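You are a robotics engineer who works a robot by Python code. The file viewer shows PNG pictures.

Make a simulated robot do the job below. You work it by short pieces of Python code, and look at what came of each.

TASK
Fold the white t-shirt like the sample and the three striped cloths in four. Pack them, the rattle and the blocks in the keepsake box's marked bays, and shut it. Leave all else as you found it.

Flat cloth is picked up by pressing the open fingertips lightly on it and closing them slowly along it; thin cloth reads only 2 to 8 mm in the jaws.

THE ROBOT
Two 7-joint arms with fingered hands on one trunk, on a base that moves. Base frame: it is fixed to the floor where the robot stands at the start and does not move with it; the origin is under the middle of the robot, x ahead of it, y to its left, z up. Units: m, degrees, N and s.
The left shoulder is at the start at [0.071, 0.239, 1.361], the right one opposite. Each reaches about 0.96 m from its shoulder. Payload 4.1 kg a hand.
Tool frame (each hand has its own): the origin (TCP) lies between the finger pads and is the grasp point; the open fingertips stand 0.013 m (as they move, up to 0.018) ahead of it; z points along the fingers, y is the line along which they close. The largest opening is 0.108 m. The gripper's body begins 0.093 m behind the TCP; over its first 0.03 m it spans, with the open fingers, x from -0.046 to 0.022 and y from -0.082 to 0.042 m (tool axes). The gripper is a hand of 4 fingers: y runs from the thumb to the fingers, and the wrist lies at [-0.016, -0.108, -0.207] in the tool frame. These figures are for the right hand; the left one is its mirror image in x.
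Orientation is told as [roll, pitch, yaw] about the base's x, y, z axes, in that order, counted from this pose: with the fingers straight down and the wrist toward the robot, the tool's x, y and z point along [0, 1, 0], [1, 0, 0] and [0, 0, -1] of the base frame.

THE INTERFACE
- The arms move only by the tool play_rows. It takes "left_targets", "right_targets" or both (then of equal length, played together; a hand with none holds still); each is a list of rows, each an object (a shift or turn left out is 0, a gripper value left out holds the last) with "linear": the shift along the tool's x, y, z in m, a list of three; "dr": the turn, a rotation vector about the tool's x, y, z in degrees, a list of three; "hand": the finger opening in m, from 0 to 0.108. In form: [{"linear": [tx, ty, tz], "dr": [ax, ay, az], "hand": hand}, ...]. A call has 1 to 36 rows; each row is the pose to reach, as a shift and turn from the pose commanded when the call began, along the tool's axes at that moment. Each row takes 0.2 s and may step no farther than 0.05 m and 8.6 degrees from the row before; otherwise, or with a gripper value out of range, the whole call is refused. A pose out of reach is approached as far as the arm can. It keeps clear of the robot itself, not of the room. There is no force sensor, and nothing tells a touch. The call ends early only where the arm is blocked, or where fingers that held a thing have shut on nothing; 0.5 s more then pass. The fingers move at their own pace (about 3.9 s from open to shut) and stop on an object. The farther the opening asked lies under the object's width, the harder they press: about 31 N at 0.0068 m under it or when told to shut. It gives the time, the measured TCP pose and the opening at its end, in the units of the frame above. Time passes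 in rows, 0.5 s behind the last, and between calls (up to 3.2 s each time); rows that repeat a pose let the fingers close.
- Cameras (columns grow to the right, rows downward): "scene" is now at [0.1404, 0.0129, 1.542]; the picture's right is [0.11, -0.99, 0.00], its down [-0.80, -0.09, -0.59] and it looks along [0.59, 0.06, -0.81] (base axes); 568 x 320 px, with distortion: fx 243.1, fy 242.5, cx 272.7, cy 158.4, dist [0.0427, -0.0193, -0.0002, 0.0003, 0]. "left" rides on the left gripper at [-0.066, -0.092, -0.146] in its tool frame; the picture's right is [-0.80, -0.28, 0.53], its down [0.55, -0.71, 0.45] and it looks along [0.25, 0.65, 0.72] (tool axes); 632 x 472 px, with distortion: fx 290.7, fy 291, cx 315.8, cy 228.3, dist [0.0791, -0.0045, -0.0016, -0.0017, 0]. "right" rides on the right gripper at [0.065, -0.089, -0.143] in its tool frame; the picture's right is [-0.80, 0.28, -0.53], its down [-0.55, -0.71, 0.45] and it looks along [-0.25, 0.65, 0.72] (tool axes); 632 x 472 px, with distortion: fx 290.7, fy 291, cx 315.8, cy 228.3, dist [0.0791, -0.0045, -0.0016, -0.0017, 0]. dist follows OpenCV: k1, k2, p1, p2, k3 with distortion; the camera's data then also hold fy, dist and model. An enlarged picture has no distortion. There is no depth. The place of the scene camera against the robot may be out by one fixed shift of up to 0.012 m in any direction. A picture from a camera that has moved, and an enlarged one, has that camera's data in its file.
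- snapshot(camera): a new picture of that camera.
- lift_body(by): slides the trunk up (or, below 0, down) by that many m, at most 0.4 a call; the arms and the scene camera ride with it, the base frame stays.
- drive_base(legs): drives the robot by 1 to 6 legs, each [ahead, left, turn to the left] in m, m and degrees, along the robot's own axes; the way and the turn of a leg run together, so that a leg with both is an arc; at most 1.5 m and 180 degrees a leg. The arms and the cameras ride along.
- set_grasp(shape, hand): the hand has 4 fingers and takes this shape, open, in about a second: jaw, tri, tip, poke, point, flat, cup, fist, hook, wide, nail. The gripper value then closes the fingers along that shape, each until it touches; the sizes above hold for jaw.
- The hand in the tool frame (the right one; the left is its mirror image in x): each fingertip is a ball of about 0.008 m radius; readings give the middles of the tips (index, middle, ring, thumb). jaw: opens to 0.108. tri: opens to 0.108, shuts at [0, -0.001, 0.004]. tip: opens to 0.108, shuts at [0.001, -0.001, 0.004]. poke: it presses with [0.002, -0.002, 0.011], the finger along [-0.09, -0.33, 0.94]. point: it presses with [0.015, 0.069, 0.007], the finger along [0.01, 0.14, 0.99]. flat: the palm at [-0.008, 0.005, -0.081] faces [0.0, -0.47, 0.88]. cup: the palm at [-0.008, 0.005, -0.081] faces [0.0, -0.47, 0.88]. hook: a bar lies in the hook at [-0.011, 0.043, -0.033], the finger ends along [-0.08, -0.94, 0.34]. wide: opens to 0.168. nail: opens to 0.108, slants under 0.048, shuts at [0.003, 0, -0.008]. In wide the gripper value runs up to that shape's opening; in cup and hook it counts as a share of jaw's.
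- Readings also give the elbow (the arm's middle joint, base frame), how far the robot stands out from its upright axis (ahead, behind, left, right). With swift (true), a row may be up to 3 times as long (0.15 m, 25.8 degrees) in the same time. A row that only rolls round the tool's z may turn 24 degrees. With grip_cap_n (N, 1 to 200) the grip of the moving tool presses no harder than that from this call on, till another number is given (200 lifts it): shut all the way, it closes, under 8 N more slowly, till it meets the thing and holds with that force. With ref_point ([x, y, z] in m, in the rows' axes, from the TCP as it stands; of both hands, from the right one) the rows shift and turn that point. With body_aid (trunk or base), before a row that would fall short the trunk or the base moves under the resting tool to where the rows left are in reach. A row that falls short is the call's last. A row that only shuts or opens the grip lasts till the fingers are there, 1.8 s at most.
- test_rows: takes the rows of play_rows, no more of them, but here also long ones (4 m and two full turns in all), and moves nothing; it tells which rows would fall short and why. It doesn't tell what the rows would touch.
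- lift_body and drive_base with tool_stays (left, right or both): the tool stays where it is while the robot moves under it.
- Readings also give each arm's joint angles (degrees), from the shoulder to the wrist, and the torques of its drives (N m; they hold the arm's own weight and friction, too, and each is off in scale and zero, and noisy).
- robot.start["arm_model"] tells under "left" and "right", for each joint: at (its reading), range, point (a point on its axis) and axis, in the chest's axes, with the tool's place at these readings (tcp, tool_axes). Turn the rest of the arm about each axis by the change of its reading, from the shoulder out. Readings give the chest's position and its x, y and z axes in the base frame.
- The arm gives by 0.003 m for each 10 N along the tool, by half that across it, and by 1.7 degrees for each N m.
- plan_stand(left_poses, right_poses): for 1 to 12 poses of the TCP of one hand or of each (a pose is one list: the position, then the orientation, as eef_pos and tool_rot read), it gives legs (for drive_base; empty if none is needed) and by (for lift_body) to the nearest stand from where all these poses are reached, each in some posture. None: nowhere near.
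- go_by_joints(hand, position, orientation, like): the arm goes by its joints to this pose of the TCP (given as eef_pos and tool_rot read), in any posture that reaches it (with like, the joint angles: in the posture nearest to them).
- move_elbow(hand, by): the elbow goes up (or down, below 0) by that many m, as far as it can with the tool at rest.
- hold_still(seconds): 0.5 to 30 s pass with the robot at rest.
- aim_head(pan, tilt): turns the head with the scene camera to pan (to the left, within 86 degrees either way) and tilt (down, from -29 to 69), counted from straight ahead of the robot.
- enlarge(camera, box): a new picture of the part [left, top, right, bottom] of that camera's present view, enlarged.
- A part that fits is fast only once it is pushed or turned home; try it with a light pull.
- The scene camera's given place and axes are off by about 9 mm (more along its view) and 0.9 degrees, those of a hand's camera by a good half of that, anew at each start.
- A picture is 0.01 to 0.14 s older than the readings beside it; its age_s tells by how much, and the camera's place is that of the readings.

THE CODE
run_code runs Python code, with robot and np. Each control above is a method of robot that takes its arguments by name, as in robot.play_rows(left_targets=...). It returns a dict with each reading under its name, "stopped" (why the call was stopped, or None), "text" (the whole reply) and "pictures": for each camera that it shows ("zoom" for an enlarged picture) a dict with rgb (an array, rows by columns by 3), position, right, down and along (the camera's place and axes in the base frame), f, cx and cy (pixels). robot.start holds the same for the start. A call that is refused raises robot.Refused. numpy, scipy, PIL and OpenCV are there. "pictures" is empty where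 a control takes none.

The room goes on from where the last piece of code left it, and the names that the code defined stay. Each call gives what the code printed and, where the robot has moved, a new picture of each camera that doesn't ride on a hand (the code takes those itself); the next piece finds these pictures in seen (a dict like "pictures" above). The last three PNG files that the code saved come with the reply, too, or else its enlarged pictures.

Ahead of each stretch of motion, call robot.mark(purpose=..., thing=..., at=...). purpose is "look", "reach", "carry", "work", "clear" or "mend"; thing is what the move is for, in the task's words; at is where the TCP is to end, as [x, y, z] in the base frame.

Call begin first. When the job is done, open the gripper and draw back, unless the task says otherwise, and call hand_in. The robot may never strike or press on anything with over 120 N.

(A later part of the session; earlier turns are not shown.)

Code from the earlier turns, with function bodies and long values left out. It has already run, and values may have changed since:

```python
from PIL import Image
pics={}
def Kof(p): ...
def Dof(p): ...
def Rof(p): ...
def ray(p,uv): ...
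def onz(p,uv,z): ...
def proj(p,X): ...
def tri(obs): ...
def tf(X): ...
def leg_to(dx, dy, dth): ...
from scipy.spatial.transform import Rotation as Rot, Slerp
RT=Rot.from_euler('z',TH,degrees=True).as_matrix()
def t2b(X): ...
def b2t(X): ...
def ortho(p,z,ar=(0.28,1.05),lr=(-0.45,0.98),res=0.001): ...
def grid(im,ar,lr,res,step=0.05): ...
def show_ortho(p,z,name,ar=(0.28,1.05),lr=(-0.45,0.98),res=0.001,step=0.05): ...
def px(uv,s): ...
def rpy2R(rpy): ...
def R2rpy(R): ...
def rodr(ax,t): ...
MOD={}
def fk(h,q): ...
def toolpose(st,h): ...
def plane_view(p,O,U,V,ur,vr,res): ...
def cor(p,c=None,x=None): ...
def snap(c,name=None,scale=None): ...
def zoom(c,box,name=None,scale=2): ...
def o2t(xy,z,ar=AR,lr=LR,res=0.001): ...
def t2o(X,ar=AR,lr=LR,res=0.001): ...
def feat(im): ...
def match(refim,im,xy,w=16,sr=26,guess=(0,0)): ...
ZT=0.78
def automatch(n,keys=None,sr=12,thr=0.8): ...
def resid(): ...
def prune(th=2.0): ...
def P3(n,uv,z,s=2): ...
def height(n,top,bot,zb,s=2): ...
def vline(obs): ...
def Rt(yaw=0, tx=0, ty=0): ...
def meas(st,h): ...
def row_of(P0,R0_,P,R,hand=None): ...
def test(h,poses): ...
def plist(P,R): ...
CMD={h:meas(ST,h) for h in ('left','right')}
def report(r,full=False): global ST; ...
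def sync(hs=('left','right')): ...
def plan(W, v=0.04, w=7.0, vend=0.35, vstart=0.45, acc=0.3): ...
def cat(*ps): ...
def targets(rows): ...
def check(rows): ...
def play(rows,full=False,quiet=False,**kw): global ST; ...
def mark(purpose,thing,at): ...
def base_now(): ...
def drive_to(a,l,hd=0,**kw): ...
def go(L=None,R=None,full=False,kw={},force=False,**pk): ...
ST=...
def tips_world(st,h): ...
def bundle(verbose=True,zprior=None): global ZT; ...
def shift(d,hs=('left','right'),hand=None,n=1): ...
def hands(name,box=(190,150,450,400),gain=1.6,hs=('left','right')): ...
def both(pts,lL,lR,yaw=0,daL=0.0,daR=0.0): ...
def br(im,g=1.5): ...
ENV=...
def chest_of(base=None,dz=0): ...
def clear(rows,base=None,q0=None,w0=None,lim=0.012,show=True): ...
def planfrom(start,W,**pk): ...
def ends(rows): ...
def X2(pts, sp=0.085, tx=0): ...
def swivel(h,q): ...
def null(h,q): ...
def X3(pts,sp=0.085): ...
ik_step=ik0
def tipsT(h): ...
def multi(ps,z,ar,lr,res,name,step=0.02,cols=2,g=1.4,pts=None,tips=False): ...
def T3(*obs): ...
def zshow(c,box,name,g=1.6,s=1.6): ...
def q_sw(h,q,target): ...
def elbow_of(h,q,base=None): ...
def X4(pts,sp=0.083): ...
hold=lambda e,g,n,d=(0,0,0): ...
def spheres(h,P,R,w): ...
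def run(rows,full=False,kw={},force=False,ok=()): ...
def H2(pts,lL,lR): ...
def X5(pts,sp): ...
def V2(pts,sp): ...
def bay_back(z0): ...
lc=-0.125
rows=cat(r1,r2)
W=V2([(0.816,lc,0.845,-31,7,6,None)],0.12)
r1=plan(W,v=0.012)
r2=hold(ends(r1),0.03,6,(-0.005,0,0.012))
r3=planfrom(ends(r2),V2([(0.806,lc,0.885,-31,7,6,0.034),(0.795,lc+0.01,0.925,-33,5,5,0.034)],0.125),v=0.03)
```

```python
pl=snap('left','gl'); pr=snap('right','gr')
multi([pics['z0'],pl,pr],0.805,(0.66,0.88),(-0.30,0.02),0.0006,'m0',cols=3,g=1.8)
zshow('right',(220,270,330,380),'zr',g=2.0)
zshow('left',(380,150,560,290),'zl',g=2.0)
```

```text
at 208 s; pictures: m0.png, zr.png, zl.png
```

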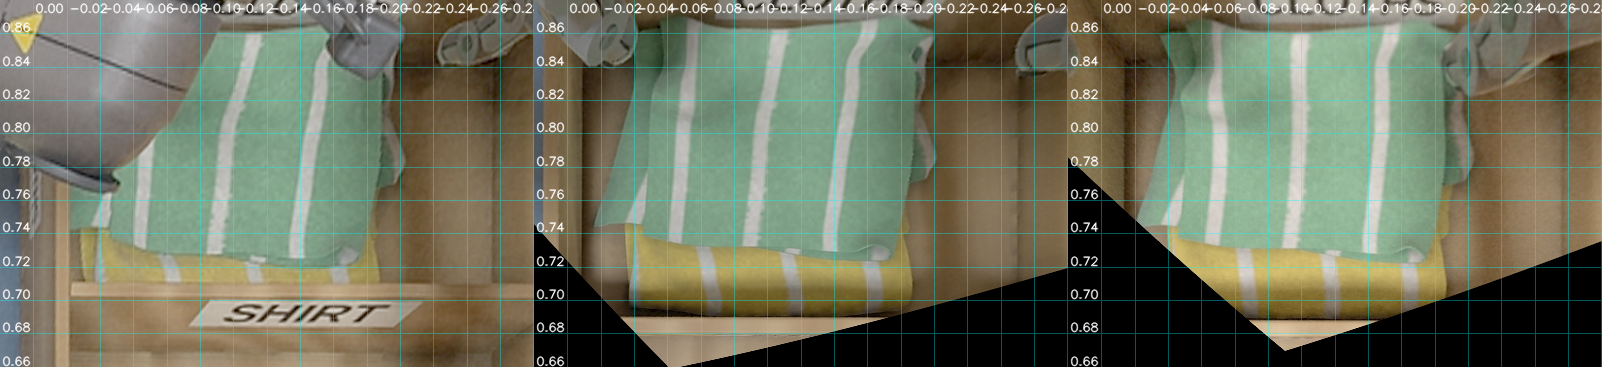

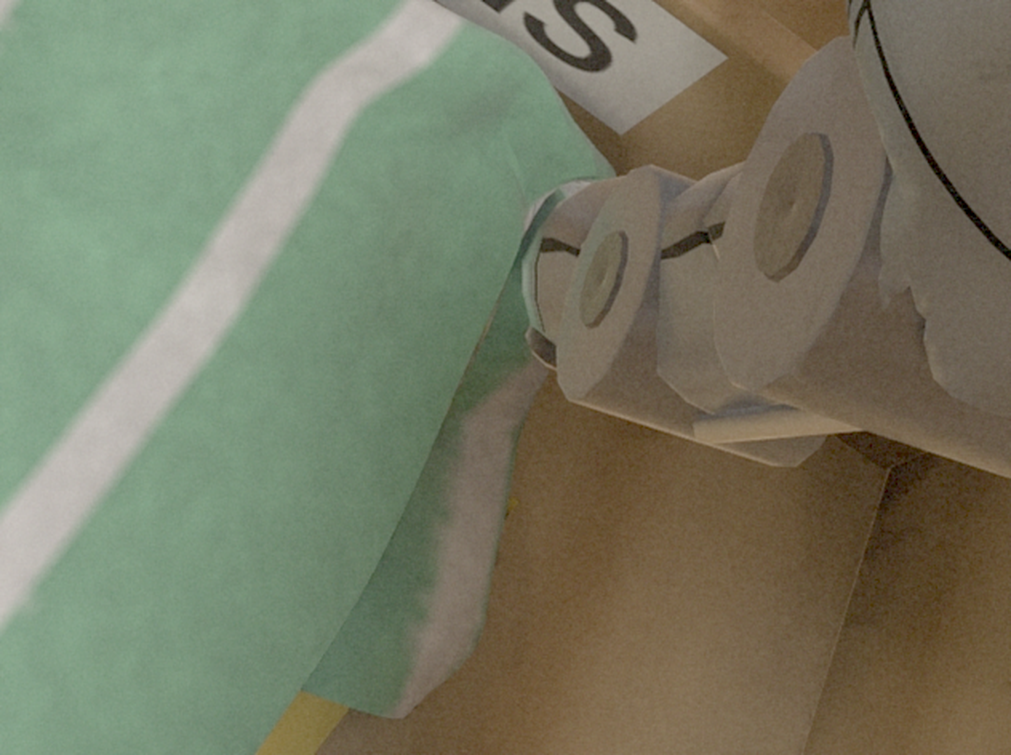

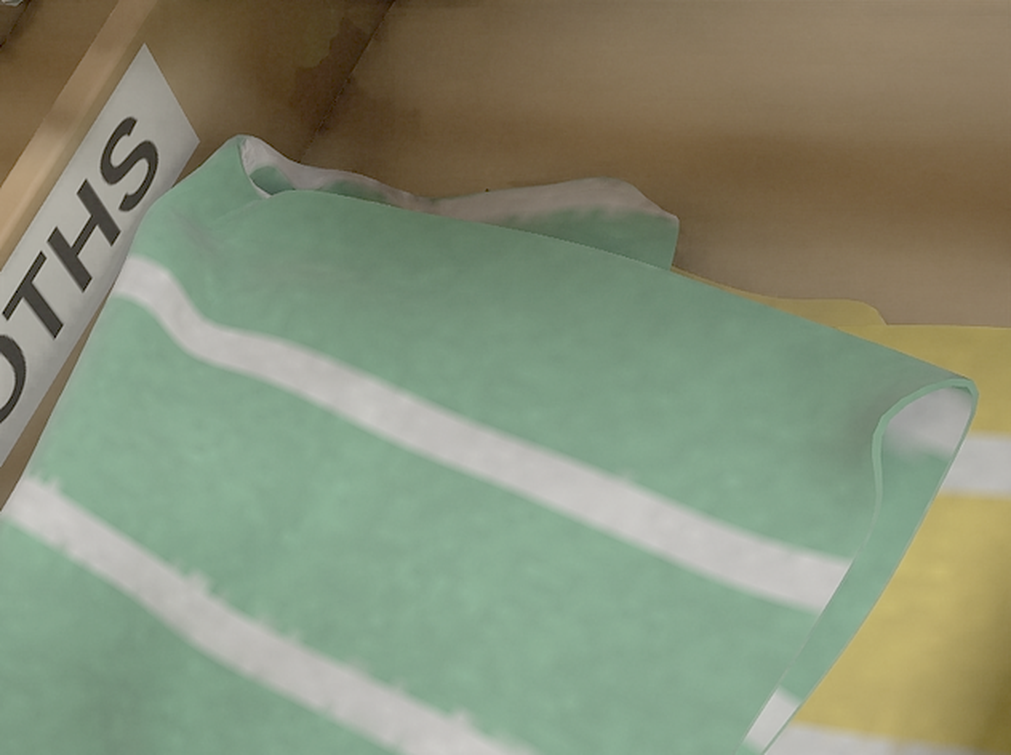

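```python
zl=zoom('left',(300,160,560,400),'gzl',None); zr=zoom('right',(60,190,320,440),'gzr',None)
print(b2t(cor(zl)['position']),b2t(cor(zr)['position']),b2t(cor(pics['z0'])['position']))
from scipy.ndimage import gaussian_filter
def whit(im):
    f=im.astype(float)+1; return f[...,0]/f[...,1]
ar=(0.70,0.86); lr=(-0.20,-0.04); res=0.0005
zs=np.arange(0.79,0.845,0.001)
C=[]
for z in zs:
    A=[whit(ortho(cor(p),z,ar,lr,res)) for p in (zl,zr,pics['z0'])]
    A=[a-gaussian_filter(a,(1,25)) for a in A]
    C.append(A[0]*A[1]+A[0]*A[2]+A[1]*A[2])
C=np.array(C); ls=np.arange(lr[1],lr[0],-res); As=np.arange(ar[1],ar[0],-res)
for l0 in (-0.068,-0.118,-0.167):
    m=np.abs(ls-l0)<0.02
    print(l0,[(round(a,2),round(zs[C[:,np.abs(As-a)<0.003][:,:,m].sum((1,2)).argmax()],3)) for a in np.arange(0.73,0.85,0.01)])
```

```text
[ 0.673  -0.0487  1.0586] [ 0.6741 -0.1272  1.0723] [0.3348 0.2071 1.5306]
-0.068 [(np.float64(0.73), np.float64(0.795)), (np.float64(0.74), np.float64(0.802)), (np.float64(0.75), np.float64(0.799)), (np.float64(0.76), np.float64(0.799)), (np.float64(0.77), np.float64(0.798)), (np.float64(0.78), np.float64(0.797)), (np.float64(0.79), np.float64(0.797)), (np.float64(0.8), np.float64(0.797)), (np.float64(0.81), np.float64(0.794)), (np.float64(0.82), np.float64(0.817)), (np.float64(0.83), np.float64(0.822)), (np.float64(0.84), np.float64(0.838))]
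-0.118 [(np.float64(0.73), np.float64(0.807)), (np.float64(0.74), np.float64(0.795)), (np.float64(0.75), np.float64(0.794)), (np.float64(0.76), np.float64(0.795)), (np.float64(0.77), np.float64(0.796)), (np.float64(0.78), np.float64(0.797)), (np.float64(0.79), np.float64(0.798)), (np.float64(0.8), np.float64(0.797)), (np.float64(0.81), np.float64(0.802)), (np.float64(0.82), np.float64(0.816)), (np.float64(0.83), np.float64(0.826)), (np.float64(0.84), np.float64(0.827))]
-0.167 [(np.float64(0.73), np.float64(0.8)), (np.float64(0.74), np.float64(0.795)), (np.float64(0.75), np.float64(0.794)), (np.float64(0.76), np.float64(0.795)), (np.float64(0.77), np.float64(0.797)), (np.float64(0.78), np.float64(0.797)), (np.float64(0.79), np.float64(0.798)), (np.float64(0.8), np.float64(0.8)), (np.float64(0.81), np.float64(0.806)), (np.float64(0.82), np.float64(0.811)), (np.float64(0.83), np.float64(0.813)), (np.float64(0.84), np.float64(0.822))]
at 208 s; pictures: 393_zoom.png, 394_zoom.png
```

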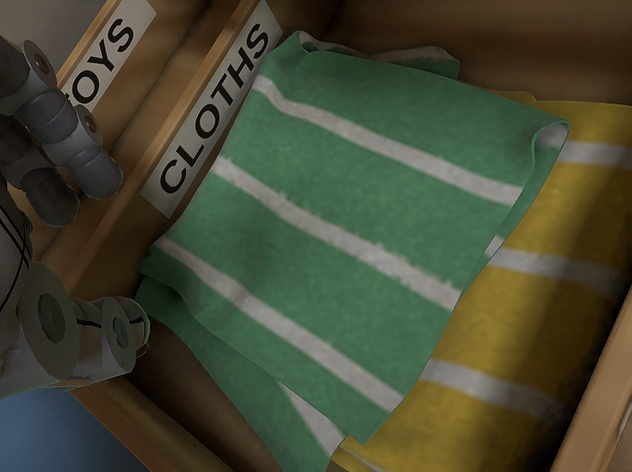

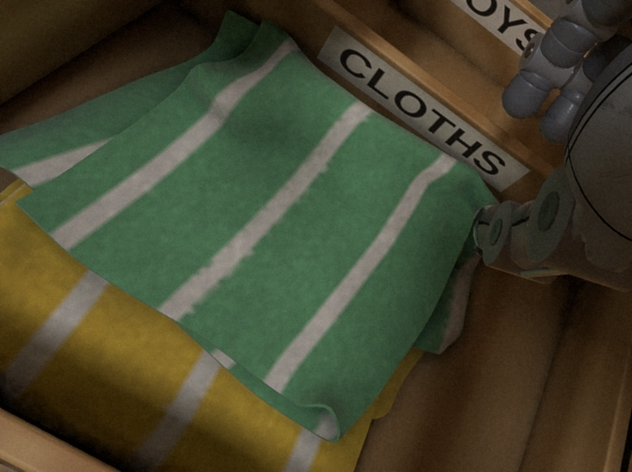

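```python
import time
print([ (k,np.round(j['range'])) for k,j in enumerate(robot.start['arm_model']['left']['joints'])] if 'joints' in robot.start['arm_model']['left'] else robot.start['arm_model']['left'])
zshow('scene',(150,90,246,154),'zt')
```

```text
{'at': [2.11, 69.07, 21.94, 134.81, 67.22, -92.0, 34.81], 'range': [[-66.0, 170.0], [-23.0, 147.0], [-147.0, 147.0], [2.0, 144.0], [-164.0, 164.0], [-115.0, 115.0], [-172.0, 172.0]], 'point': [[0.0678, 0.1626, 0.0008], [0.0686, 0.2362, 0.001], [0.0712, 0.3436, -0.0398], [0.1064, 0.5979, -0.1227], [0.1941, 0.5612, -0.067], [0.3659, 0.4863, 0.0727], [0.3991, 0.4864, 0.0289]], 'axis': [[0.0005, -0.9547, -0.2977], [0.9993, -0.0109, 0.0368], [-0.0233, -0.9347, 0.3546], [0.4016, -0.3336, -0.8529], [-0.6331, 0.5718, -0.5217], [-0.4547, -0.8202, -0.3472], [-0.604, -0.0025, 0.797]], 'slides': [False, False, False, False, False, False, False], 'tcp': [0.4747, 0.4707, -0.134], 'tool_axes': [[-0.0003, 1.0, 0.0029], [1.0, 0.0003, 0.0028], [0.0028, 0.0029, -1.0]]}
at 208 s; pictures: zt.png
```

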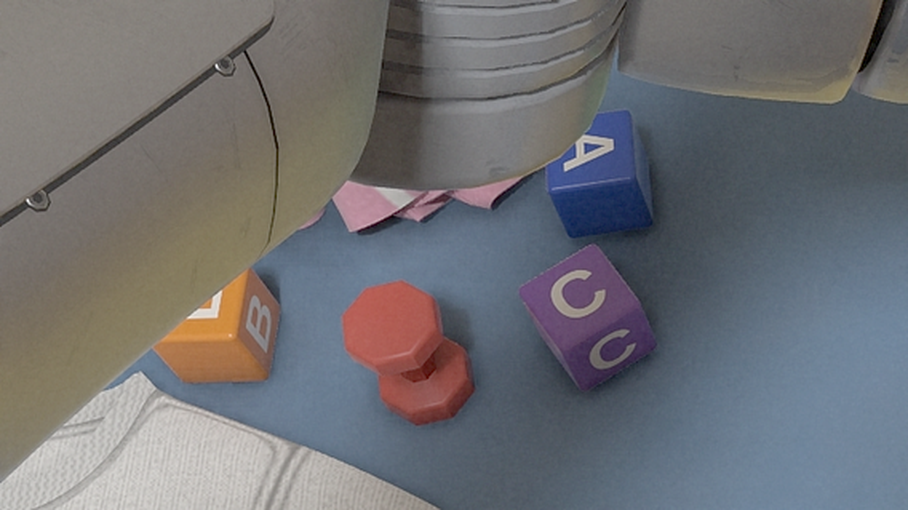

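```python
def Q(uv,z): return np.round(P3('zt',uv,z,1.6),4)
Ct=np.array([Q(u,0.818) for u in ((519,288),(595,243),(638,304),(562,354))]); print('C',Ct,Ct.mean(0),[np.round(np.degrees(np.arctan2(*(Ct[(i+1)%4]-Ct[i])[[1,0]])),1) for i in range(4)],[np.round(np.linalg.norm(Ct[(i+1)%4]-Ct[i]),4) for i in range(4)])
print('C bot',Q((583,393),ZT),Q((658,346),ZT))
print('A',Q((546,186),0.818),Q((638,174),0.818),Q((632,110),0.818),'bot',Q((569,238),ZT),Q((656,227),ZT))
print('B',Q((152,344),0.818),Q((239,340),0.818),Q((250,270),0.818),'bot',Q((181,383),ZT),Q((269,382),ZT),Q((282,317),ZT))
for z in (0.826,0.831,0.836,0.84): print(z,Q((391,320),z))
print('rattle bottom disc top face',Q((426,373),0.789), 'edge',Q((417,425),ZT))
q=ST['right_joint angles']; P=fk('right',q)[2]; print(np.linalg.norm(P[3]-P[1]),np.linalg.norm(P[5]-P[3]),P)
```

```text
C [[0.779  0.4526 0.818 ]
 [0.8011 0.4216 0.818 ]
 [0.7698 0.4002 0.818 ]
 [0.7459 0.4307 0.818 ]] [0.7739 0.4263 0.818 ] [np.float64(-54.5), np.float64(-145.6), np.float64(128.1), np.float64(33.5)] [np.float64(0.0381), np.float64(0.0379), np.float64(0.0387), np.float64(0.0397)]
C bot [0.7484 0.4317 0.7789] [0.7716 0.4    0.7789]
A [0.8314 0.4461 0.818 ] [0.8367 0.4056 0.818 ] [0.8714 0.4111 0.818 ] bot [0.8297 0.4457 0.7789] [0.8347 0.4058 0.7789]
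B [0.7547 0.6084 0.818 ] [0.7559 0.5709 0.818 ] [0.7909 0.5719 0.818 ] bot [0.7573 0.6135 0.7789] [0.757  0.5737 0.7789] [0.7905 0.5731 0.7789]
0.826 [0.7595 0.503  0.826 ]
0.831 [0.7564 0.5009 0.831 ]
0.836 [0.7534 0.4988 0.836 ]
0.84 [0.751  0.4971 0.84  ]
rattle bottom disc top face [0.7543 0.4994 0.789 ] edge [0.7339 0.504  0.7789]
0.3841352604388498 0.34046156514872183 [[ 0.0678 -0.1687  0.    ]
 [ 0.0696 -0.2423 -0.0001]
 [ 0.0792 -0.2957 -0.1013]
 [ 0.1331 -0.4183 -0.3355]
 [ 0.2421 -0.4087 -0.3227]
 [ 0.4583 -0.4237 -0.2351]
 [ 0.4952 -0.4205 -0.2756]]
at 208 s; pictures: none, as the robot has not moved
```

```python
ENV['C']=((0.746,0.801),(0.40,0.453),(0.78,0.818)); ENV['A']=((0.831,0.875),(0.405,0.451),(0.78,0.818)); ENV['rattle']=((0.732,0.776),(0.478,0.521),(0.78,0.835))
ENV['pink']=((0.825,0.95),(0.455,0.64),(0.78,0.80))
BT=(0.235,0.33,0.5)
d=np.array([BT[0]-0.209,BT[1]-0.217,0])
st={h:(CMD[h][0]+d,CMD[h][1]) for h in CMD}
RC=Rt(35,12); PC=np.array([0.773,0.4255,0.809])
for park in [((0.52,0.72,0.93),Rt(-30,0,15)),((0.55,0.74,0.95),Rt(0,0,20)),((0.50,0.70,0.90),Rt(-45,0,0)),((0.56,0.70,0.92),Rt(-20,-10,25))]:
    W={'left':[((0.70,0.42,0.96),Rt(-30,0,10),0.034),(park[0]+np.array([0.02,-0.06,0.01]),park[1],None),(park[0],park[1],None)],
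       'right':[((0.78,0.18,0.93),Rt(20,8),0.052),(PC+[0,-0.03,0.075],RC,None),(PC+[0,0,0.045],RC,None)]}
    rows=planfrom(st,W); print(len(rows['left'])); info=clear(rows,base=BT,lim=0.04)
```

```text
21
left ik worst [ 0.     0.019 18.   ] q end [ 19.  99. -93. 118. -99. -32. 161.] elbow end [0.33 0.95 1.4 ] l range [0.48 0.95]
right ik worst [ 0.     0.013 20.   ] q end [ 16.  -2. -38.  92.  13. -67.  14.] elbow end [0.44 0.13 1.  ] l range [-0.08  0.13]
close: {('left', 'leftwall'): (-0.074, 18, 25), ('right', 'A'): (0.025, 20, 2), ('right', 'C'): (0.022, 20, 1), ('right', 'rattle'): (0.028, 20, 0), ('L', 'R'): (0.032, 0, (20, 20))}
21
left ik worst [ 0.     0.002 18.   ] q end [  17.   96. -100.  127.  -64.  -59.  143.] elbow end [0.33 0.95 1.37] l range [0.48 0.95]
right ik worst [ 0.     0.013 20.   ] q end [ 16.  -2. -38.  92.  13. -67.  14.] elbow end [0.44 0.13 1.  ] l range [-0.08  0.13]
close: {('left', 'leftwall'): (-0.075, 19, 25), ('right', 'A'): (0.025, 20, 2), ('right', 'C'): (0.022, 20, 1), ('right', 'rattle'): (0.028, 20, 0), ('L', 'R'): (0.032, 0, (20, 20))}
21
left ik worst [ 0.     0.024 20.   ] q end [ 10.  96. -74. 119. -99.  -4. 153.] elbow end [0.33 0.95 1.38] l range [0.48 0.95]
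right ik worst [ 0.     0.013 20.   ] q end [ 16.  -2. -38.  92.  13. -67.  14.] elbow end [0.44 0.13 1.  ] l range [-0.08  0.13]
close: {('left', 'leftwall'): (-0.075, 19, 25), ('right', 'A'): (0.025, 20, 2), ('right', 'C'): (0.022, 20, 1), ('right', 'rattle'): (0.028, 20, 0), ('L', 'R'): (0.032, 0, (20, 20))}
20
left ik worst [ 0.003  4.122 19.   ] q end [  21.   92.  -95.  111. -101.  -43.  170.] elbow end [0.35 0.95 1.35] l range [0.48 0.95]
right ik worst [ 0.     0.013 19.   ] q end [ 16.  -2. -38.  92.  13. -67.  14.] elbow end [0.44 0.13 1.  ] l range [-0.08  0.13]
close: {('left', 'leftwall'): (-0.074, 18, 25), ('right', 'A'): (0.025, 19, 2), ('right', 'C'): (0.022, 19, 1), ('right', 'rattle'): (0.028, 19, 0), ('L', 'R'): (0.033, 0, (20, 20))}
at 208 s; pictures: none, as the robot has not moved
```

```python
for k,p in list(pics.items())[:40]:
    print(k,p.get('cam'),np.round(b2t(p['position']),2),np.round(RT.T@p['along'],2),round(p['f']))
```

```text
s0 scene [0.33 0.21 1.52] [ 0.41  0.   -0.91] 243
s1 scene [ 0.12 -0.    1.55] [ 0.61  0.26 -0.75] 243
l0 left [ 0.56 -0.05  1.37] [ 0.6  -0.36 -0.72] 291
r0 right [ 0.22 -0.14  1.12] [ 0.2  -0.67 -0.72] 291
s2 scene [0.14 0.17 1.54] [ 0.61  0.09 -0.79] 243
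z_sample scene [0.14 0.17 1.54] [ 0.61  0.09 -0.79] 1552
z_toys scene [0.14 0.17 1.54] [ 0.61  0.09 -0.79] 1292
z_shirt scene [0.14 0.17 1.54] [ 0.61  0.09 -0.79] 648
l1 left [0.39 0.56 1.37] [ 0.65  0.25 -0.72] 291
r1 right [0.25 0.23 1.12] [ 0.65 -0.25 -0.72] 291
z_brush scene [0.14 0.17 1.54] [ 0.61  0.09 -0.79] 1419
z_box1 scene [0.14 0.17 1.54] [ 0.61  0.09 -0.79] 863
z_box2 scene [0.14 0.17 1.54] [ 0.61  0.09 -0.79] 744
z_hand scene [0.14 0.17 1.54] [ 0.61  0.09 -0.79] 750
z_cl scene [0.14 0.17 1.54] [ 0.61  0.09 -0.79] 555
l2 left [0.39 0.56 1.37] [ 0.65  0.25 -0.72] 291
r2 right [0.25 0.23 1.12] [ 0.65 -0.25 -0.72] 291
l3 left [0.59 0.63 1.37] [ 0.65  0.25 -0.72] 291
r3 right [0.45 0.3  1.12] [ 0.65 -0.25 -0.72] 291
s3 scene [0.35 0.23 1.54] [ 0.61  0.09 -0.79] 243
zl_sample left [0.59 0.63 1.37] [ 0.65  0.25 -0.72] 1164
zs_sample scene [0.35 0.23 1.54] [ 0.61  0.09 -0.79] 1415
s4 scene [0.33 0.22 1.52] [ 0.41 -0.   -0.91] 243
l5 left [0.49 0.31 0.98] [ 0.65  0.25 -0.72] 291
r5 right [0.49 0.14 0.98] [ 0.65 -0.25 -0.72] 291
s5 scene [0.33 0.22 1.53] [ 0.41  0.   -0.91] 243
l6 left [0.49 0.31 0.94] [ 0.65  0.25 -0.72] 291
r6 right [0.49 0.14 0.94] [ 0.65 -0.25 -0.72] 291
h1l left [0.49 0.31 0.94] [ 0.65  0.25 -0.72] 560
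h1r right [0.48 0.14 0.94] [ 0.65 -0.25 -0.72] 560
l7 left [0.44 0.31 1.07] [ 0.65  0.25 -0.72] 291
r7 right [0.44 0.14 1.07] [ 0.65 -0.25 -0.72] 291
z7 scene [0.33 0.22 1.53] [ 0.41  0.   -0.91] 598
h2l left [0.68 0.31 0.98] [ 0.12  0.25 -0.96] 430
h2r right [0.68 0.14 0.97] [ 0.12 -0.25 -0.96] 430
z8 scene [0.33 0.22 1.52] [ 0.41  0.   -0.91] 598
l8 left [0.68 0.31 0.98] [ 0.12  0.25 -0.96] 291
r8 right [0.68 0.14 0.97] [ 0.12 -0.25 -0.96] 291
h3l left [0.7  0.31 0.98] [ 0.12  0.25 -0.96] 430
h3r right [0.7  0.14 0.98] [ 0.12 -0.25 -0.96] 430
at 208 s; pictures: none, as the robot has not moved
```

```python
multi([pics['z_shirt'],pics['s3']],0.782,(0.33,1.0),(0.38,0.97),0.0008,'m0',step=0.05,cols=2,g=1.0)
Image.fromarray(br(pics['zl_sample']['rgb'],1.2)).resize((948,708),Image.LANCZOS).save('smp.png')
Image.fromarray(br(pics['z_sample']['rgb'],1.2)).resize((1136,640),Image.LANCZOS).save('smp2.png')
```

```text
at 208 s; pictures: m0.png, smp.png, smp2.png
```

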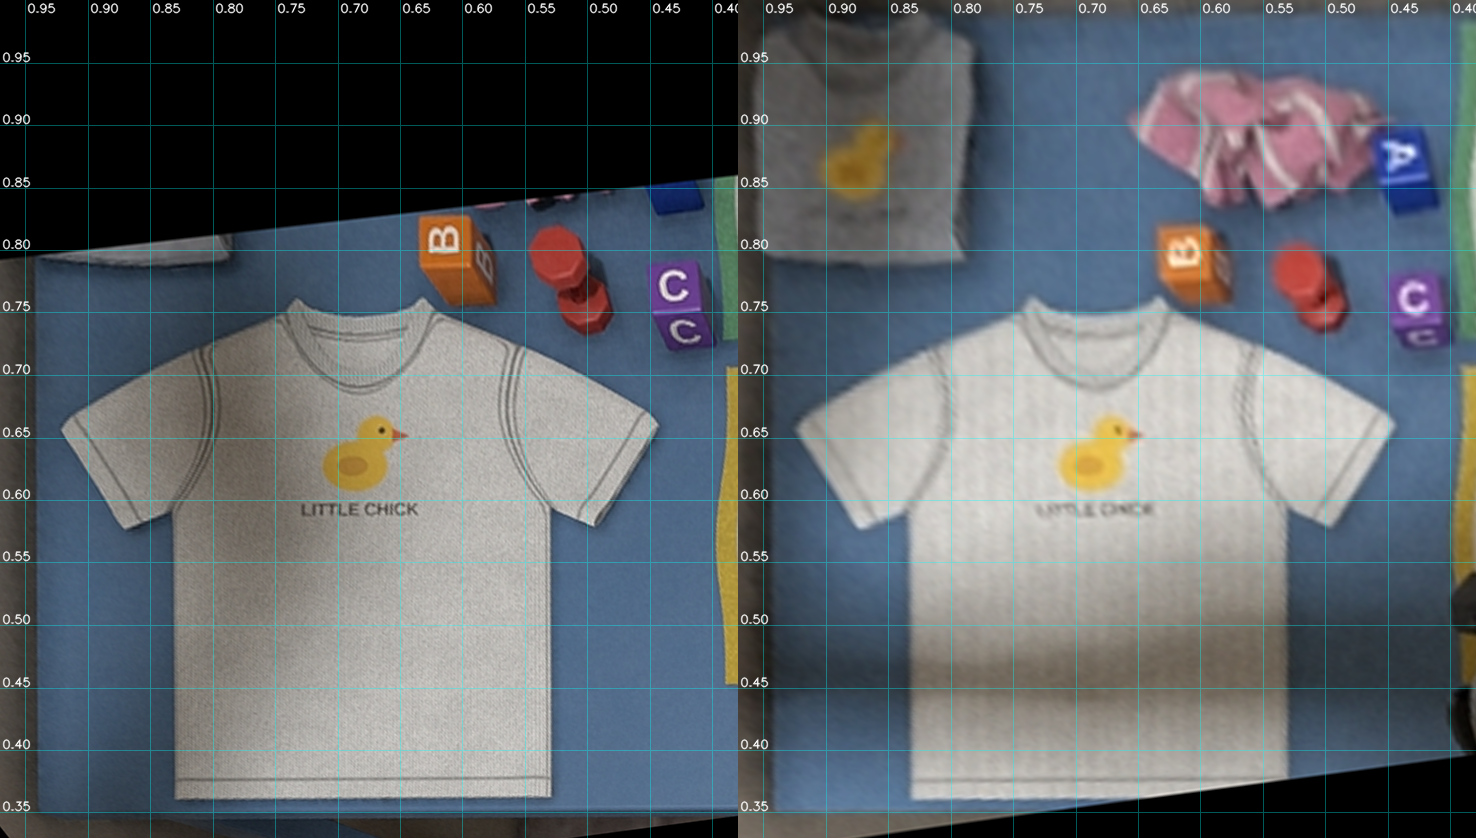

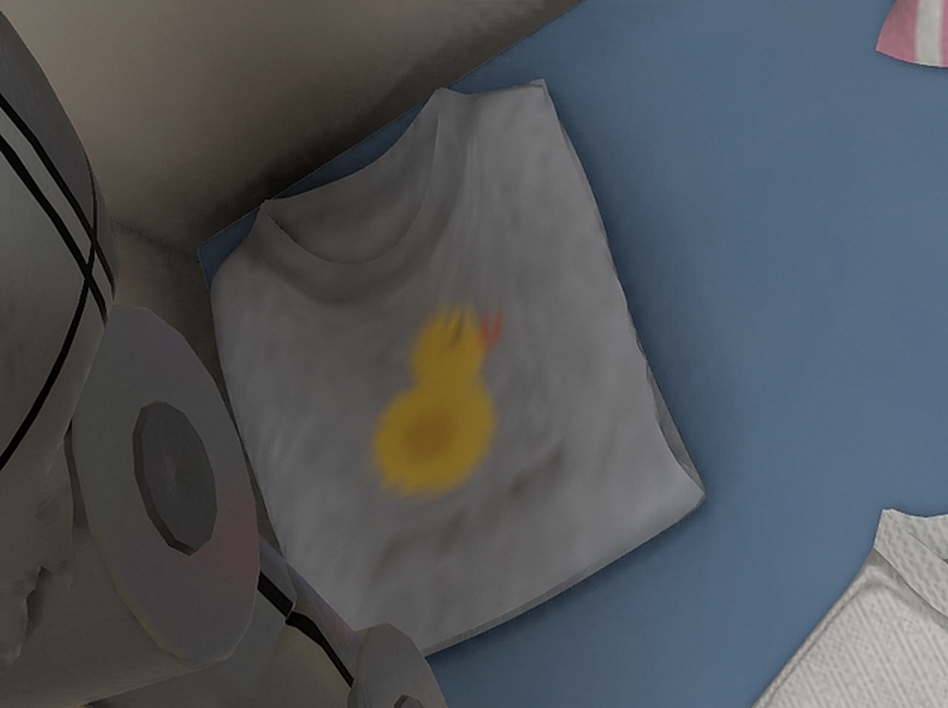

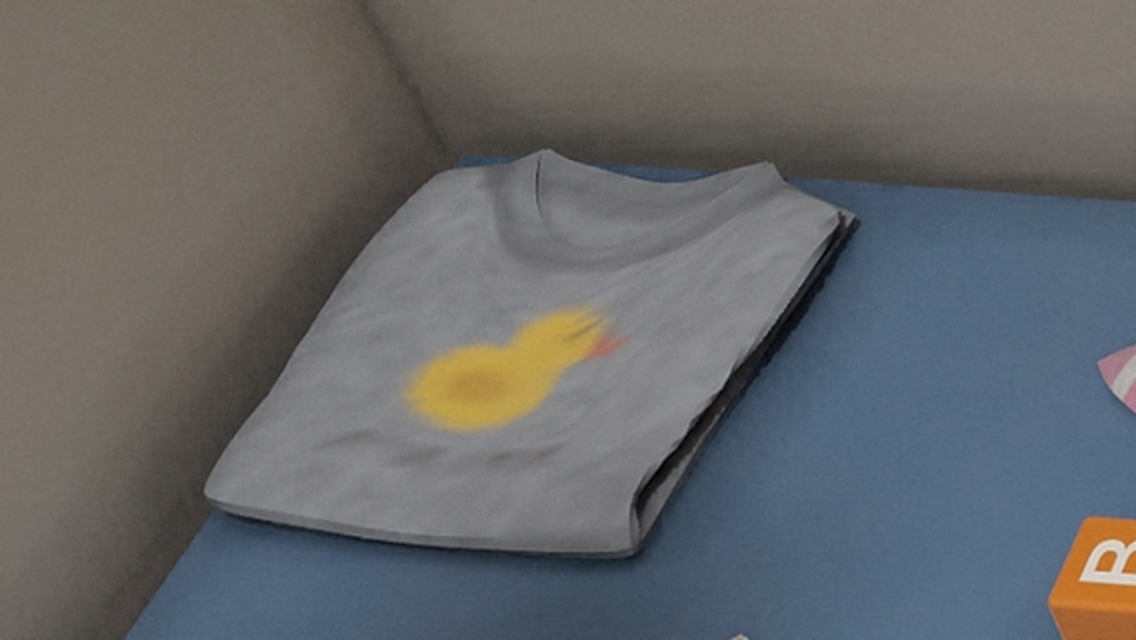

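```python
import itertools
Q0={'left':[10,30,-10,100,-20,-60,0],'right':[10,30,-10,100,20,-60,0]}
def solve_at(h,P,R,base,sw=30):
    cp,cR=chest_of(base); q=np.array(Q0[h],float)
    p0,R0_,_,_=fk(h,q); p1=cR.T@(np.array(P)-cp); R1=cR.T@R
    rv=Rot.from_matrix(R1@R0_.T).as_rotvec()
    for t in np.linspace(0.1,1,8):
        q,ep,er,J=ik_step(h,q,p0+(p1-p0)*t,Rot.from_rotvec(rv*t).as_matrix()@R0_,it=12)
    if ep<0.002 and er<1: q=q_sw(h,q,sw)
    return q
def path_eval(h,pts,base,sw=30,q=None,n=4):
    cp,cR=chest_of(base)
    if q is None: q=solve_at(h,pts[0][0],pts[0][1],base,sw)
    m=MOD[h]['rng']; worst=0; marg=999; ls=[]; dmax=0; dmin=9; tr=9
    prev=pts[0]
    for P,R in pts:
        rv=Rot.from_matrix(prev[1].T@R).as_rotvec()
        for t in np.linspace(1/n,1,n):
            Pi=np.array(prev[0])+(np.array(P)-prev[0])*t; Ri=prev[1]@Rot.from_rotvec(rv*t).as_matrix()
            q,ep,er,J=ik_step(h,q,cR.T@(Pi-cp),cR.T@Ri,it=15); worst=max(worst,ep*1000+er)
            marg=min(marg,(q-m[:,0]).min(),(m[:,1]-q).min()); dd=np.linalg.norm(J[5]-J[1]); dmax=max(dmax,dd); dmin=min(dmin,dd)
            tr=min(tr,np.hypot(*J[3][:2]),np.hypot(*J[5][:2])); ls.append((cp+cR@J[3])[1])
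        prev=(P,R)
    return dict(err=round(worst,1),marg=round(marg),dmax=round(dmax,2),dmin=round(dmin,2),el=np.round([min(ls),max(ls)],2).tolist(),trunk=round(tr,2),q=np.round(q).astype(int).tolist())
def Apath(a,yaw,lf=0.5985,l1=0.28,l2=0.62):
    R=Rt(yaw)
    return [((a,lf,0.7915),R),((a,lf-0.08,0.93),R),((a,l1,1.12),R),((a,l1+0.08,1.08),R),((a,l2-0.08,0.91),R),((a,l2,0.815),R)]
t0=time.time()
for base in [(0.10,0.33,0),(0.08,0.36,20),(0.05,0.33,25),(0.10,0.30,30),(0.06,0.40,10)]:
    print(base)
    for h,a,yaw in (('left',0.385,-80),('left',0.385,80),('right',0.718,80)):
        print('  ',h,a,yaw,path_eval(h,Apath(a,yaw),base,sw=25))
print(time.time()-t0)
```

```text
(0.1, 0.33, 0)
   left 0.385 -80 {'err': np.float64(122.7), 'marg': 2, 'dmax': np.float64(0.45), 'dmin': np.float64(0.34), 'el': [0.58, 0.76], 'trunk': np.float64(0.27), 'q': [-24, 31, -7, 126, 60, -80, -65]}
   left 0.385 80 {'err': np.float64(156.4), 'marg': 2, 'dmax': np.float64(0.42), 'dmin': np.float64(0.33), 'el': [0.4, 0.52], 'trunk': np.float64(0.08), 'q': [-29, -4, -21, 116, -48, -90, 89]}
   right 0.718 80 {'err': np.float64(39.7), 'marg': 2, 'dmax': np.float64(0.73), 'dmin': np.float64(0.53), 'el': [-0.11, 0.32], 'trunk': np.float64(0.34), 'q': [63, -16, -79, 27, 89, -34, -36]}
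(0.08, 0.36, 20)
   left 0.385 -80 {'err': np.float64(1.1), 'marg': 2, 'dmax': np.float64(0.49), 'dmin': np.float64(0.35), 'el': [0.57, 0.8], 'trunk': np.float64(0.27), 'q': [4, 32, -35, 117, 59, -78, -56]}
   left 0.385 80 {'err': np.float64(215.1), 'marg': 2, 'dmax': np.float64(0.48), 'dmin': np.float64(0.42), 'el': [0.36, 0.52], 'trunk': np.float64(0.07), 'q': [-16, -8, -36, 103, -51, -92, 86]}
   right 0.718 80 {'err': np.float64(0.1), 'marg': 20, 'dmax': np.float64(0.68), 'dmin': np.float64(0.48), 'el': [-0.01, 0.27], 'trunk': np.float64(0.41), 'q': [41, 5, -37, 58, 44, -53, -27]}
(0.05, 0.33, 25)
   left 0.385 -80 {'err': np.float64(0.4), 'marg': 2, 'dmax': np.float64(0.53), 'dmin': np.float64(0.38), 'el': [0.55, 0.75], 'trunk': np.float64(0.29), 'q': [10, 25, -32, 108, 61, -85, -63]}
   left 0.385 80 {'err': np.float64(222.1), 'marg': 2, 'dmax': np.float64(0.51), 'dmin': np.float64(0.44), 'el': [0.36, 0.5], 'trunk': np.float64(0.07), 'q': [-8, -8, -35, 97, -47, -92, 83]}
   right 0.718 80 {'err': np.float64(0.1), 'marg': 22, 'dmax': np.float64(0.7), 'dmin': np.float64(0.49), 'el': [-0.02, 0.28], 'trunk': np.float64(0.43), 'q': [44, 6, -34, 51, 48, -51, -30]}
(0.1, 0.3, 30)
   left 0.385 -80 {'err': np.float64(1.2), 'marg': 2, 'dmax': np.float64(0.52), 'dmin': np.float64(0.35), 'el': [0.56, 0.74], 'trunk': np.float64(0.29), 'q': [11, 30, -35, 110, 65, -83, -65]}
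   left 0.385 80 {'err': np.float64(169.4), 'marg': 2, 'dmax': np.float64(0.48), 'dmin': np.float64(0.4), 'el': [0.27, 0.47], 'trunk': np.float64(0.07), 'q': [-12, -5, -36, 102, -47, -89, 79]}
   right 0.718 80 {'err': np.float64(0.1), 'marg': 16, 'dmax': np.float64(0.66), 'dmin': np.float64(0.43), 'el': [-0.04, 0.24], 'trunk': np.float64(0.41), 'q': [36, 9, -34, 65, 38, -54, -18]}
(0.06, 0.4, 10)
   left 0.385 -80 {'err': np.float64(2.7), 'marg': 2, 'dmax': np.float64(0.47), 'dmin': np.float64(0.34), 'el': [0.57, 0.85], 'trunk': np.float64(0.25), 'q': [-3, 34, -33, 121, 55, -73, -50]}
   left 0.385 80 {'err': np.float64(245.9), 'marg': 2, 'dmax': np.float64(0.5), 'dmin': np.float64(0.42), 'el': [0.45, 0.56], 'trunk': np.float64(0.07), 'q': [-17, -9, -34, 103, -52, -96, 92]}
   right 0.718 80 {'err': np.float64(0.2), 'marg': 20, 'dmax': np.float64(0.71), 'dmin': np.float64(0.53), 'el': [0.01, 0.31], 'trunk': np.float64(0.4), 'q': [50, -3, -41, 42, 56, -50, -39]}
0.8775839805603027
at 208 s; pictures: none, as the robot has not moved
```

```python
def Apath2(a,yaw,ty,tx,lf=0.5985,l1=0.28,l2=0.62):
    return [((a,lf,0.7915),Rt(yaw)),((a,lf-0.08,0.93),Rt(yaw,tx*0.4,ty*0.4)),((a,l1,1.12),Rt(yaw,tx,ty)),((a,l1+0.08,1.08),Rt(yaw,tx,ty)),((a,l2-0.08,0.91),Rt(yaw,tx*0.4,ty*0.6)),((a,l2,0.815),Rt(yaw,0,ty*0.4))]
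for base in [(0.08,0.34,22),(0.06,0.32,25)]:
    print(base)
    for sw in (25,40):
      for ty,tx in ((0,0),(25,0),(35,0),(25,12)):
        r=path_eval('left',Apath2(0.385,-85,ty,tx),base,sw=sw); print('  ',sw,ty,tx,{k:(float(v) if np.isscalar(v) else v) for k,v in r.items()})
    print(np.round(solve_at('left',(0.385,0.5985,0.7915),Rt(-85),base,30)))
```

```text
(0.08, 0.34, 22)
   25 0 0 {'err': 0.3, 'marg': 2.0, 'dmax': 0.51, 'dmin': 0.36, 'el': [0.56, 0.78], 'trunk': 0.29, 'q': [6, 31, -34, 114, 63, -83, -64]}
   25 25 0 {'err': 0.1, 'marg': 3.0, 'dmax': 0.52, 'dmin': 0.36, 'el': [0.52, 0.71], 'trunk': 0.2, 'q': [1, 18, -16, 109, 66, -96, -77]}
   25 35 0 {'err': 0.1, 'marg': 4.0, 'dmax': 0.53, 'dmin': 0.37, 'el': [0.52, 0.71], 'trunk': 0.18, 'q': [1, 18, -14, 107, 70, -96, -79]}
   25 25 12 {'err': 27.8, 'marg': 2.0, 'dmax': 0.52, 'dmin': 0.34, 'el': [0.5, 0.7], 'trunk': 0.17, 'q': [0, 12, -11, 108, 61, -103, -80]}
   40 0 0 {'err': 0.1, 'marg': 2.0, 'dmax': 0.51, 'dmin': 0.36, 'el': [0.56, 0.78], 'trunk': 0.3, 'q': [6, 31, -34, 114, 63, -83, -64]}
   40 25 0 {'err': 0.1, 'marg': 2.0, 'dmax': 0.52, 'dmin': 0.36, 'el': [0.6, 0.78], 'trunk': 0.28, 'q': [5, 30, -27, 109, 74, -83, -72]}
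   40 35 0 {'err': 0.1, 'marg': 4.0, 'dmax': 0.53, 'dmin': 0.36, 'el': [0.6, 0.78], 'trunk': 0.27, 'q': [5, 30, -25, 107, 78, -83, -75]}
   40 25 12 {'err': 36.2, 'marg': 2.0, 'dmax': 0.52, 'dmin': 0.34, 'el': [0.57, 0.76], 'trunk': 0.24, 'q': [3, 24, -22, 109, 70, -90, -74]}
[  3.  22. -30. 111.  56. -87. -68.]
(0.06, 0.32, 25)
   25 0 0 {'err': 0.2, 'marg': 2.0, 'dmax': 0.53, 'dmin': 0.38, 'el': [0.55, 0.75], 'trunk': 0.3, 'q': [11, 27, -32, 108, 63, -87, -68]}
   25 25 0 {'err': 0.2, 'marg': 7.0, 'dmax': 0.55, 'dmin': 0.38, 'el': [0.52, 0.7], 'trunk': 0.22, 'q': [7, 18, -17, 102, 67, -97, -78]}
   25 35 0 {'err': 0.2, 'marg': 9.0, 'dmax': 0.56, 'dmin': 0.39, 'el': [0.51, 0.7], 'trunk': 0.2, 'q': [7, 17, -15, 100, 71, -97, -81]}
   25 25 12 {'err': 3.0, 'marg': 2.0, 'dmax': 0.55, 'dmin': 0.35, 'el': [0.51, 0.7], 'trunk': 0.2, 'q': [8, 19, -19, 103, 68, -96, -78]}
   40 0 0 {'err': 0.2, 'marg': 4.0, 'dmax': 0.53, 'dmin': 0.38, 'el': [0.57, 0.76], 'trunk': 0.32, 'q': [12, 29, -34, 108, 65, -85, -66]}
   40 25 0 {'err': 0.2, 'marg': 7.0, 'dmax': 0.55, 'dmin': 0.38, 'el': [0.6, 0.76], 'trunk': 0.3, 'q': [11, 28, -28, 103, 76, -85, -74]}
   40 35 0 {'err': 0.2, 'marg': 8.0, 'dmax': 0.56, 'dmin': 0.39, 'el': [0.6, 0.76], 'trunk': 0.29, 'q': [11, 28, -26, 101, 80, -85, -77]}
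   40 25 12 {'err': 7.8, 'marg': 2.0, 'dmax': 0.55, 'dmin': 0.35, 'el': [0.58, 0.76], 'trunk': 0.28, 'q': [11, 29, -30, 103, 76, -84, -74]}
[  8.  21. -30. 105.  58. -89. -71.]
at 208 s; pictures: none, as the robot has not moved
```

```python
def jpath(h,q0,q1,base,n=20):
    cp,cR=chest_of(base); out=[]
    for t in np.linspace(0,1,n):
        p,R,J,_=fk(h,np.array(q0)+(np.array(q1)-q0)*t); out.append((cp+cR@p,cR@R,cp+J@cR.T))
    return out
PK=np.array([0.58,0.70,0.95]); RK=Rt(-45,0,10)
qk=solve_at('left',PK,RK,BT,25); print(np.round(qk),ST['left_joint angles'])
for p,R,J in jpath('left',ST['left_joint angles'],qk,BT,9): print(np.round(p,3),'wrist',np.round(J[5],2),'elbow',np.round(J[3],2),'fing',np.round(R[:,2],2))
# right hand trips
RP=Rt(-90,12)
def trip(P,R,l):
    return [(P+[0,0,0.06],R),(P,R),(P+[0,0,0.07],R),((0.86,0.15,0.93),Rt(-40,12)),((0.918,l,0.90),RP),((0.918,l,0.815),RP),((0.918,l,0.90),RP),((0.86,0.15,0.93),Rt(-40,12))]
pts=[(st['right'][0],st['right'][1])]+trip(PC,RC,-0.22)+trip(np.array([0.852,0.4285,0.809]),Rt(7,12),-0.158)+trip(np.array([0.776,0.592,0.809]),Rt(1,12),-0.096)
q=np.array(ST['right_joint angles'],float)
for i in range(len(pts)-1):
    r=path_eval('right',pts[i:i+2],BT,q=q,n=8); q=np.array(r['q'],float); print(np.round(pts[i+1][0],2),{k:(float(v) if np.isscalar(v) else v) for k,v in r.items()},np.round(elbow_of('right',q,BT),2))
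```

```text
[-17.  13.  28. 137.  64. -96. -45.] [70.4, 0.2, -95.7, 73.2, 25.4, -52.7, 82.5]
[0.823 0.066 0.928] wrist [0.73 0.15 1.12] elbow [0.66 0.47 1.22] fing [ 0.08 -0.05 -1.  ]
[0.773 0.066 0.937] wrist [0.72 0.17 1.14] elbow [0.64 0.5  1.16] fing [-0.12 -0.12 -0.99]
[0.754 0.089 0.961] wrist [0.74 0.21 1.16] elbow [0.6  0.53 1.11] fing [-0.26 -0.21 -0.94]
[0.757 0.142 0.982] wrist [0.76 0.29 1.16] elbow [0.56 0.55 1.07] fing [-0.33 -0.32 -0.89]
[0.767 0.226 0.988] wrist [0.76 0.4  1.15] elbow [0.5  0.58 1.03] fing [-0.31 -0.41 -0.86]
[0.764 0.336 0.978] wrist [0.74 0.51 1.13] elbow [0.44 0.61 1.  ] fing [-0.23 -0.47 -0.85]
[0.734 0.461 0.96 ] wrist [0.69 0.63 1.11] elbow [0.37 0.63 0.99] fing [-0.1  -0.45 -0.89]
[0.671 0.587 0.946] wrist [0.6  0.74 1.11] elbow [0.29 0.65 0.99] fing [ 0.03 -0.34 -0.94]
[0.58 0.7  0.95] wrist [0.49 0.81 1.13] elbow [0.21 0.67 1.  ] fing [ 0.12 -0.12 -0.98]
[0.77 0.43 0.87] {'err': 0.1, 'marg': 20.0, 'dmax': 0.55, 'dmin': 0.47, 'el': [-0.09, 0.14], 'trunk': 0.28, 'q': [16, -3, -37, 94, 12, -70, 13]} [0.43 0.14 1.  ]
[0.77 0.43 0.81] {'err': 0.1, 'marg': 20.0, 'dmax': 0.58, 'dmin': 0.55, 'el': [0.14, 0.14], 'trunk': 0.27, 'q': [15, -3, -38, 85, 12, -60, 11]} [0.43 0.14 1.  ]
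[0.77 0.43 0.88] {'err': 0.1, 'marg': 20.0, 'dmax': 0.58, 'dmin': 0.54, 'el': [0.14, 0.14], 'trunk': 0.27, 'q': [17, -3, -37, 96, 12, -71, 13]} [0.44 0.14 1.  ]
[0.86 0.15 0.93] {'err': 0.1, 'marg': 16.0, 'dmax': 0.54, 'dmin': 0.49, 'el': [0.14, 0.15], 'trunk': 0.25, 'q': [15, -7, -10, 99, -28, -83, 55]} [0.43 0.15 1.  ]
[ 0.92 -0.22  0.9 ] {'err': 0.1, 'marg': 16.0, 'dmax': 0.64, 'dmin': 0.49, 'el': [0.01, 0.15], 'trunk': 0.26, 'q': [32, 14, 18, 60, -30, -77, 84]} [0.55 0.01 1.06]
[ 0.92 -0.22  0.82] {'err': 0.2, 'marg': 37.0, 'dmax': 0.68, 'dmin': 0.64, 'el': [0.01, 0.01], 'trunk': 0.45, 'q': [33, 15, 15, 44, -31, -64, 94]} [0.55 0.01 1.07]
[ 0.92 -0.22  0.9 ] {'err': 0.2, 'marg': 37.0, 'dmax': 0.68, 'dmin': 0.64, 'el': [0.01, 0.01], 'trunk': 0.45, 'q': [32, 14, 18, 60, -30, -77, 84]} [0.55 0.01 1.06]
[0.86 0.15 0.93] {'err': 0.1, 'marg': 14.0, 'dmax': 0.64, 'dmin': 0.49, 'el': [0.01, 0.16], 'trunk': 0.26, 'q': [15, -9, -8, 99, -29, -82, 53]} [0.43 0.16 1.  ]
[0.85 0.43 0.87] {'err': 0.0, 'marg': 9.0, 'dmax': 0.59, 'dmin': 0.49, 'el': [0.16, 0.21], 'trunk': 0.24, 'q': [21, -14, -28, 78, -12, -64, 36]} [0.45 0.21 1.02]
[0.85 0.43 0.81] {'err': 0.1, 'marg': 9.0, 'dmax': 0.62, 'dmin': 0.59, 'el': [0.21, 0.21], 'trunk': 0.25, 'q': [20, -13, -29, 68, -13, -54, 38]} [0.45 0.2  1.02]
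[0.85 0.43 0.88] {'err': 0.1, 'marg': 9.0, 'dmax': 0.62, 'dmin': 0.58, 'el': [0.21, 0.21], 'trunk': 0.25, 'q': [21, -14, -28, 79, -12, -66, 35]} [0.45 0.21 1.02]
[0.86 0.15 0.93] {'err': 0.0, 'marg': 9.0, 'dmax': 0.58, 'dmin': 0.49, 'el': [0.16, 0.21], 'trunk': 0.24, 'q': [15, -9, -8, 99, -29, -82, 53]} [0.43 0.16 1.  ]
[ 0.92 -0.16  0.9 ] {'err': 0.0, 'marg': 14.0, 'dmax': 0.62, 'dmin': 0.49, 'el': [0.06, 0.16], 'trunk': 0.26, 'q': [32, 8, 17, 65, -35, -80, 86]} [0.55 0.05 1.06]
[ 0.92 -0.16  0.82] {'err': 0.2, 'marg': 31.0, 'dmax': 0.66, 'dmin': 0.62, 'el': [0.05, 0.05], 'trunk': 0.41, 'q': [31, 9, 15, 50, -36, -69, 96]} [0.54 0.05 1.05]
[ 0.92 -0.16  0.9 ] {'err': 0.2, 'marg': 31.0, 'dmax': 0.66, 'dmin': 0.62, 'el': [0.05, 0.05], 'trunk': 0.41, 'q': [32, 8, 17, 65, -35, -80, 86]} [0.55 0.05 1.06]
[0.86 0.15 0.93] {'err': 0.0, 'marg': 13.0, 'dmax': 0.62, 'dmin': 0.49, 'el': [0.05, 0.17], 'trunk': 0.25, 'q': [15, -10, -7, 98, -30, -81, 52]} [0.43 0.17 1.  ]
[0.78 0.59 0.87] {'err': 11.9, 'marg': 2.0, 'dmax': 0.64, 'dmin': 0.49, 'el': [0.17, 0.27], 'trunk': 0.18, 'q': [26, -21, -50, 62, -22, -66, 70]} [0.46 0.26 1.05]
[0.78 0.59 0.81] {'err': 2.7, 'marg': 2.0, 'dmax': 0.66, 'dmin': 0.64, 'el': [0.27, 0.27], 'trunk': 0.24, 'q': [28, -21, -54, 50, -22, -57, 78]} [0.47 0.27 1.05]
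[0.78 0.59 0.88] {'err': 0.6, 'marg': 2.0, 'dmax': 0.66, 'dmin': 0.63, 'el': [0.26, 0.27], 'trunk': 0.24, 'q': [27, -21, -52, 64, -20, -68, 71]} [0.46 0.27 1.05]
[0.86 0.15 0.93] {'err': 0.1, 'marg': 2.0, 'dmax': 0.63, 'dmin': 0.49, 'el': [0.08, 0.27], 'trunk': 0.24, 'q': [16, 5, -22, 101, -19, -88, 68]} [0.44 0.08 1.  ]
[ 0.92 -0.1   0.9 ] {'err': 0.0, 'marg': 25.0, 'dmax': 0.61, 'dmin': 0.49, 'el': [0.04, 0.08], 'trunk': 0.33, 'q': [29, 11, -1, 70, -26, -90, 97]} [0.53 0.04 1.05]
[ 0.92 -0.1   0.82] {'err': 0.2, 'marg': 25.0, 'dmax': 0.65, 'dmin': 0.61, 'el': [0.04, 0.04], 'trunk': 0.41, 'q': [28, 11, -3, 56, -26, -78, 105]} [0.52 0.04 1.04]
[ 0.92 -0.1   0.9 ] {'err': 0.2, 'marg': 25.0, 'dmax': 0.65, 'dmin': 0.61, 'el': [0.04, 0.04], 'trunk': 0.41, 'q': [29, 11, -1, 70, -26, -90, 97]} [0.53 0.04 1.05]
[0.86 0.15 0.93] {'err': 0.0, 'marg': 25.0, 'dmax': 0.61, 'dmin': 0.49, 'el': [0.04, 0.08], 'trunk': 0.32, 'q': [16, 4, -21, 101, -19, -88, 67]} [0.44 0.08 1.  ]
at 208 s; pictures: none, as the robot has not moved
```

```python
mark('reach','block C',(0.773,0.4255,0.809))
drive_to(0.235,0.345,0.5)
PK=np.array([0.61,0.77,0.95]); RK=Rt(-25,0,10)
qk=solve_at('left',PK,RK,None,25); print(np.round(qk))
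jp=jpath('left',ST['left_joint angles'],qk,None,9)
for p,R,J in jp: print(np.round(p,3),'wrist',np.round(J[5],2),'elbow',np.round(J[3],2))
rows={'left':[(p,R,None) for p,R,J in jp],'right':[(CMD['right'][0],CMD['right'][1],None)]*9}
clear(rows,lim=0.05)
```

```text
L [0.821  0.0764 0.9244] err mm [0. 0. 0.] deg [0. 0. 0.] w 0.034 elbow [0.66 0.48 1.22]
R [ 0.8215 -0.0487  0.9259] err mm [0. 0. 0.] deg [0. 0. 0.] w 0.0349 elbow [ 0.37 -0.07  1.02]
base [0.229 0.343] 0.2 chest z 1.3598 out [0.66, 0.29, 0.31, 0.49] t 210.2
[-17.  15.  29. 133.  55. -85. -34.]
[0.819 0.074 0.925] wrist [0.72 0.16 1.12] elbow [0.66 0.48 1.21]
[0.776 0.071 0.938] wrist [0.72 0.18 1.14] elbow [0.64 0.51 1.16]
[0.767 0.095 0.964] wrist [0.74 0.23 1.16] elbow [0.6  0.54 1.11]
[0.782 0.152 0.985] wrist [0.76 0.31 1.16] elbow [0.56 0.57 1.07]
[0.801 0.244 0.989] wrist [0.77 0.42 1.15] elbow [0.5  0.6  1.03]
[0.804 0.365 0.976] wrist [0.75 0.54 1.12] elbow [0.44 0.63 1.  ]
[0.775 0.504 0.955] wrist [0.69 0.66 1.11] elbow [0.37 0.65 0.99]
[0.709 0.644 0.941] wrist [0.6  0.77 1.11] elbow [0.29 0.67 0.99]
[0.61 0.77 0.95] wrist [0.49 0.84 1.13] elbow [0.21 0.69 1.  ]
left ik worst [0.    0.021 2.   ] q end [-31.  84. -22. 120. -14.  -6.  74.] elbow end [0.23 0.95 1.32] l range [0.48 0.95]
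right ik worst [0.    0.002 0.   ] q end [  5.  28.  -2. 110.  24. -69.   8.] elbow end [ 0.37 -0.07  1.02] l range [-0.07 -0.07]
close: {('left', 'leftwall'): (-0.077, 8, 25), ('L', 'R'): (0.022, 0, (20, 20))}
at 210 s; pictures: scene
```

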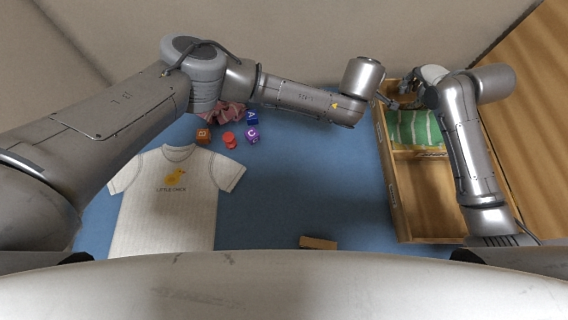

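```python
jp=jpath('left',ST['left_joint angles'],qk,None,40)
Y,r2=spheres('right',*CMD['right'],0.035)
dm=min((np.linalg.norm(spheres('left',p,R,0.034)[0][:,None]-Y[None],axis=2)-r2[:,None]-r2[None]).min() for p,R,J in jp); print(dm)
assert dm>0.005
mark('clear','green striped cloth',PK)
pl=plist(PK,RK)
r=robot.go_by_joints(hand='left',position=pl[:3],orientation=pl[3:],like=[float(x) for x in qk])
CMD['left']=meas(r,'left'); report(r,True)
zshow('scene',(180,90,276,154),'zt')
```

```text
0.022152655283469436
L [0.6102 0.7698 0.9499] err mm [0. 0. 0.] deg [0. 0. 0.] w 0.0341 elbow [0.2  0.7  1.01]
   q [-18.0, 16.5, 27.3, 133.7, 54.6, -83.0, -31.8] tau [0.87, 7.7, 2.59, 7.53, -0.3, 0.73, 0.06] 
   tips [[-0.0076, 0.0254, 0.0039], [0.0096, 0.0241, 0.0049], [0.0274, 0.0247, -0.0003], [0.0019, -0.0252, 0.0021]]
R [ 0.8211 -0.0483  0.9262] err mm [-0.3  0.4  0.3] deg [-0.  -0.1 -0. ] w 0.0349 elbow [ 0.37 -0.07  1.02]
   q [5.0, 28.0, -2.2, 109.6, 24.4, -69.0, 8.2] tau [12.61, 9.94, 4.78, 7.78, -1.06, 0.91, 0.02] 
   tips [[0.0087, 0.0257, 0.0045], [-0.0083, 0.0256, 0.0044], [-0.0273, 0.0253, 0.0], [-0.0025, -0.0256, 0.0029]]
base [0.229 0.343] 0.2 chest z 1.3598 out [0.65, 0.29, 0.55, 0.49] t 214.5
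at 214 s; pictures: scene, zt.png
```

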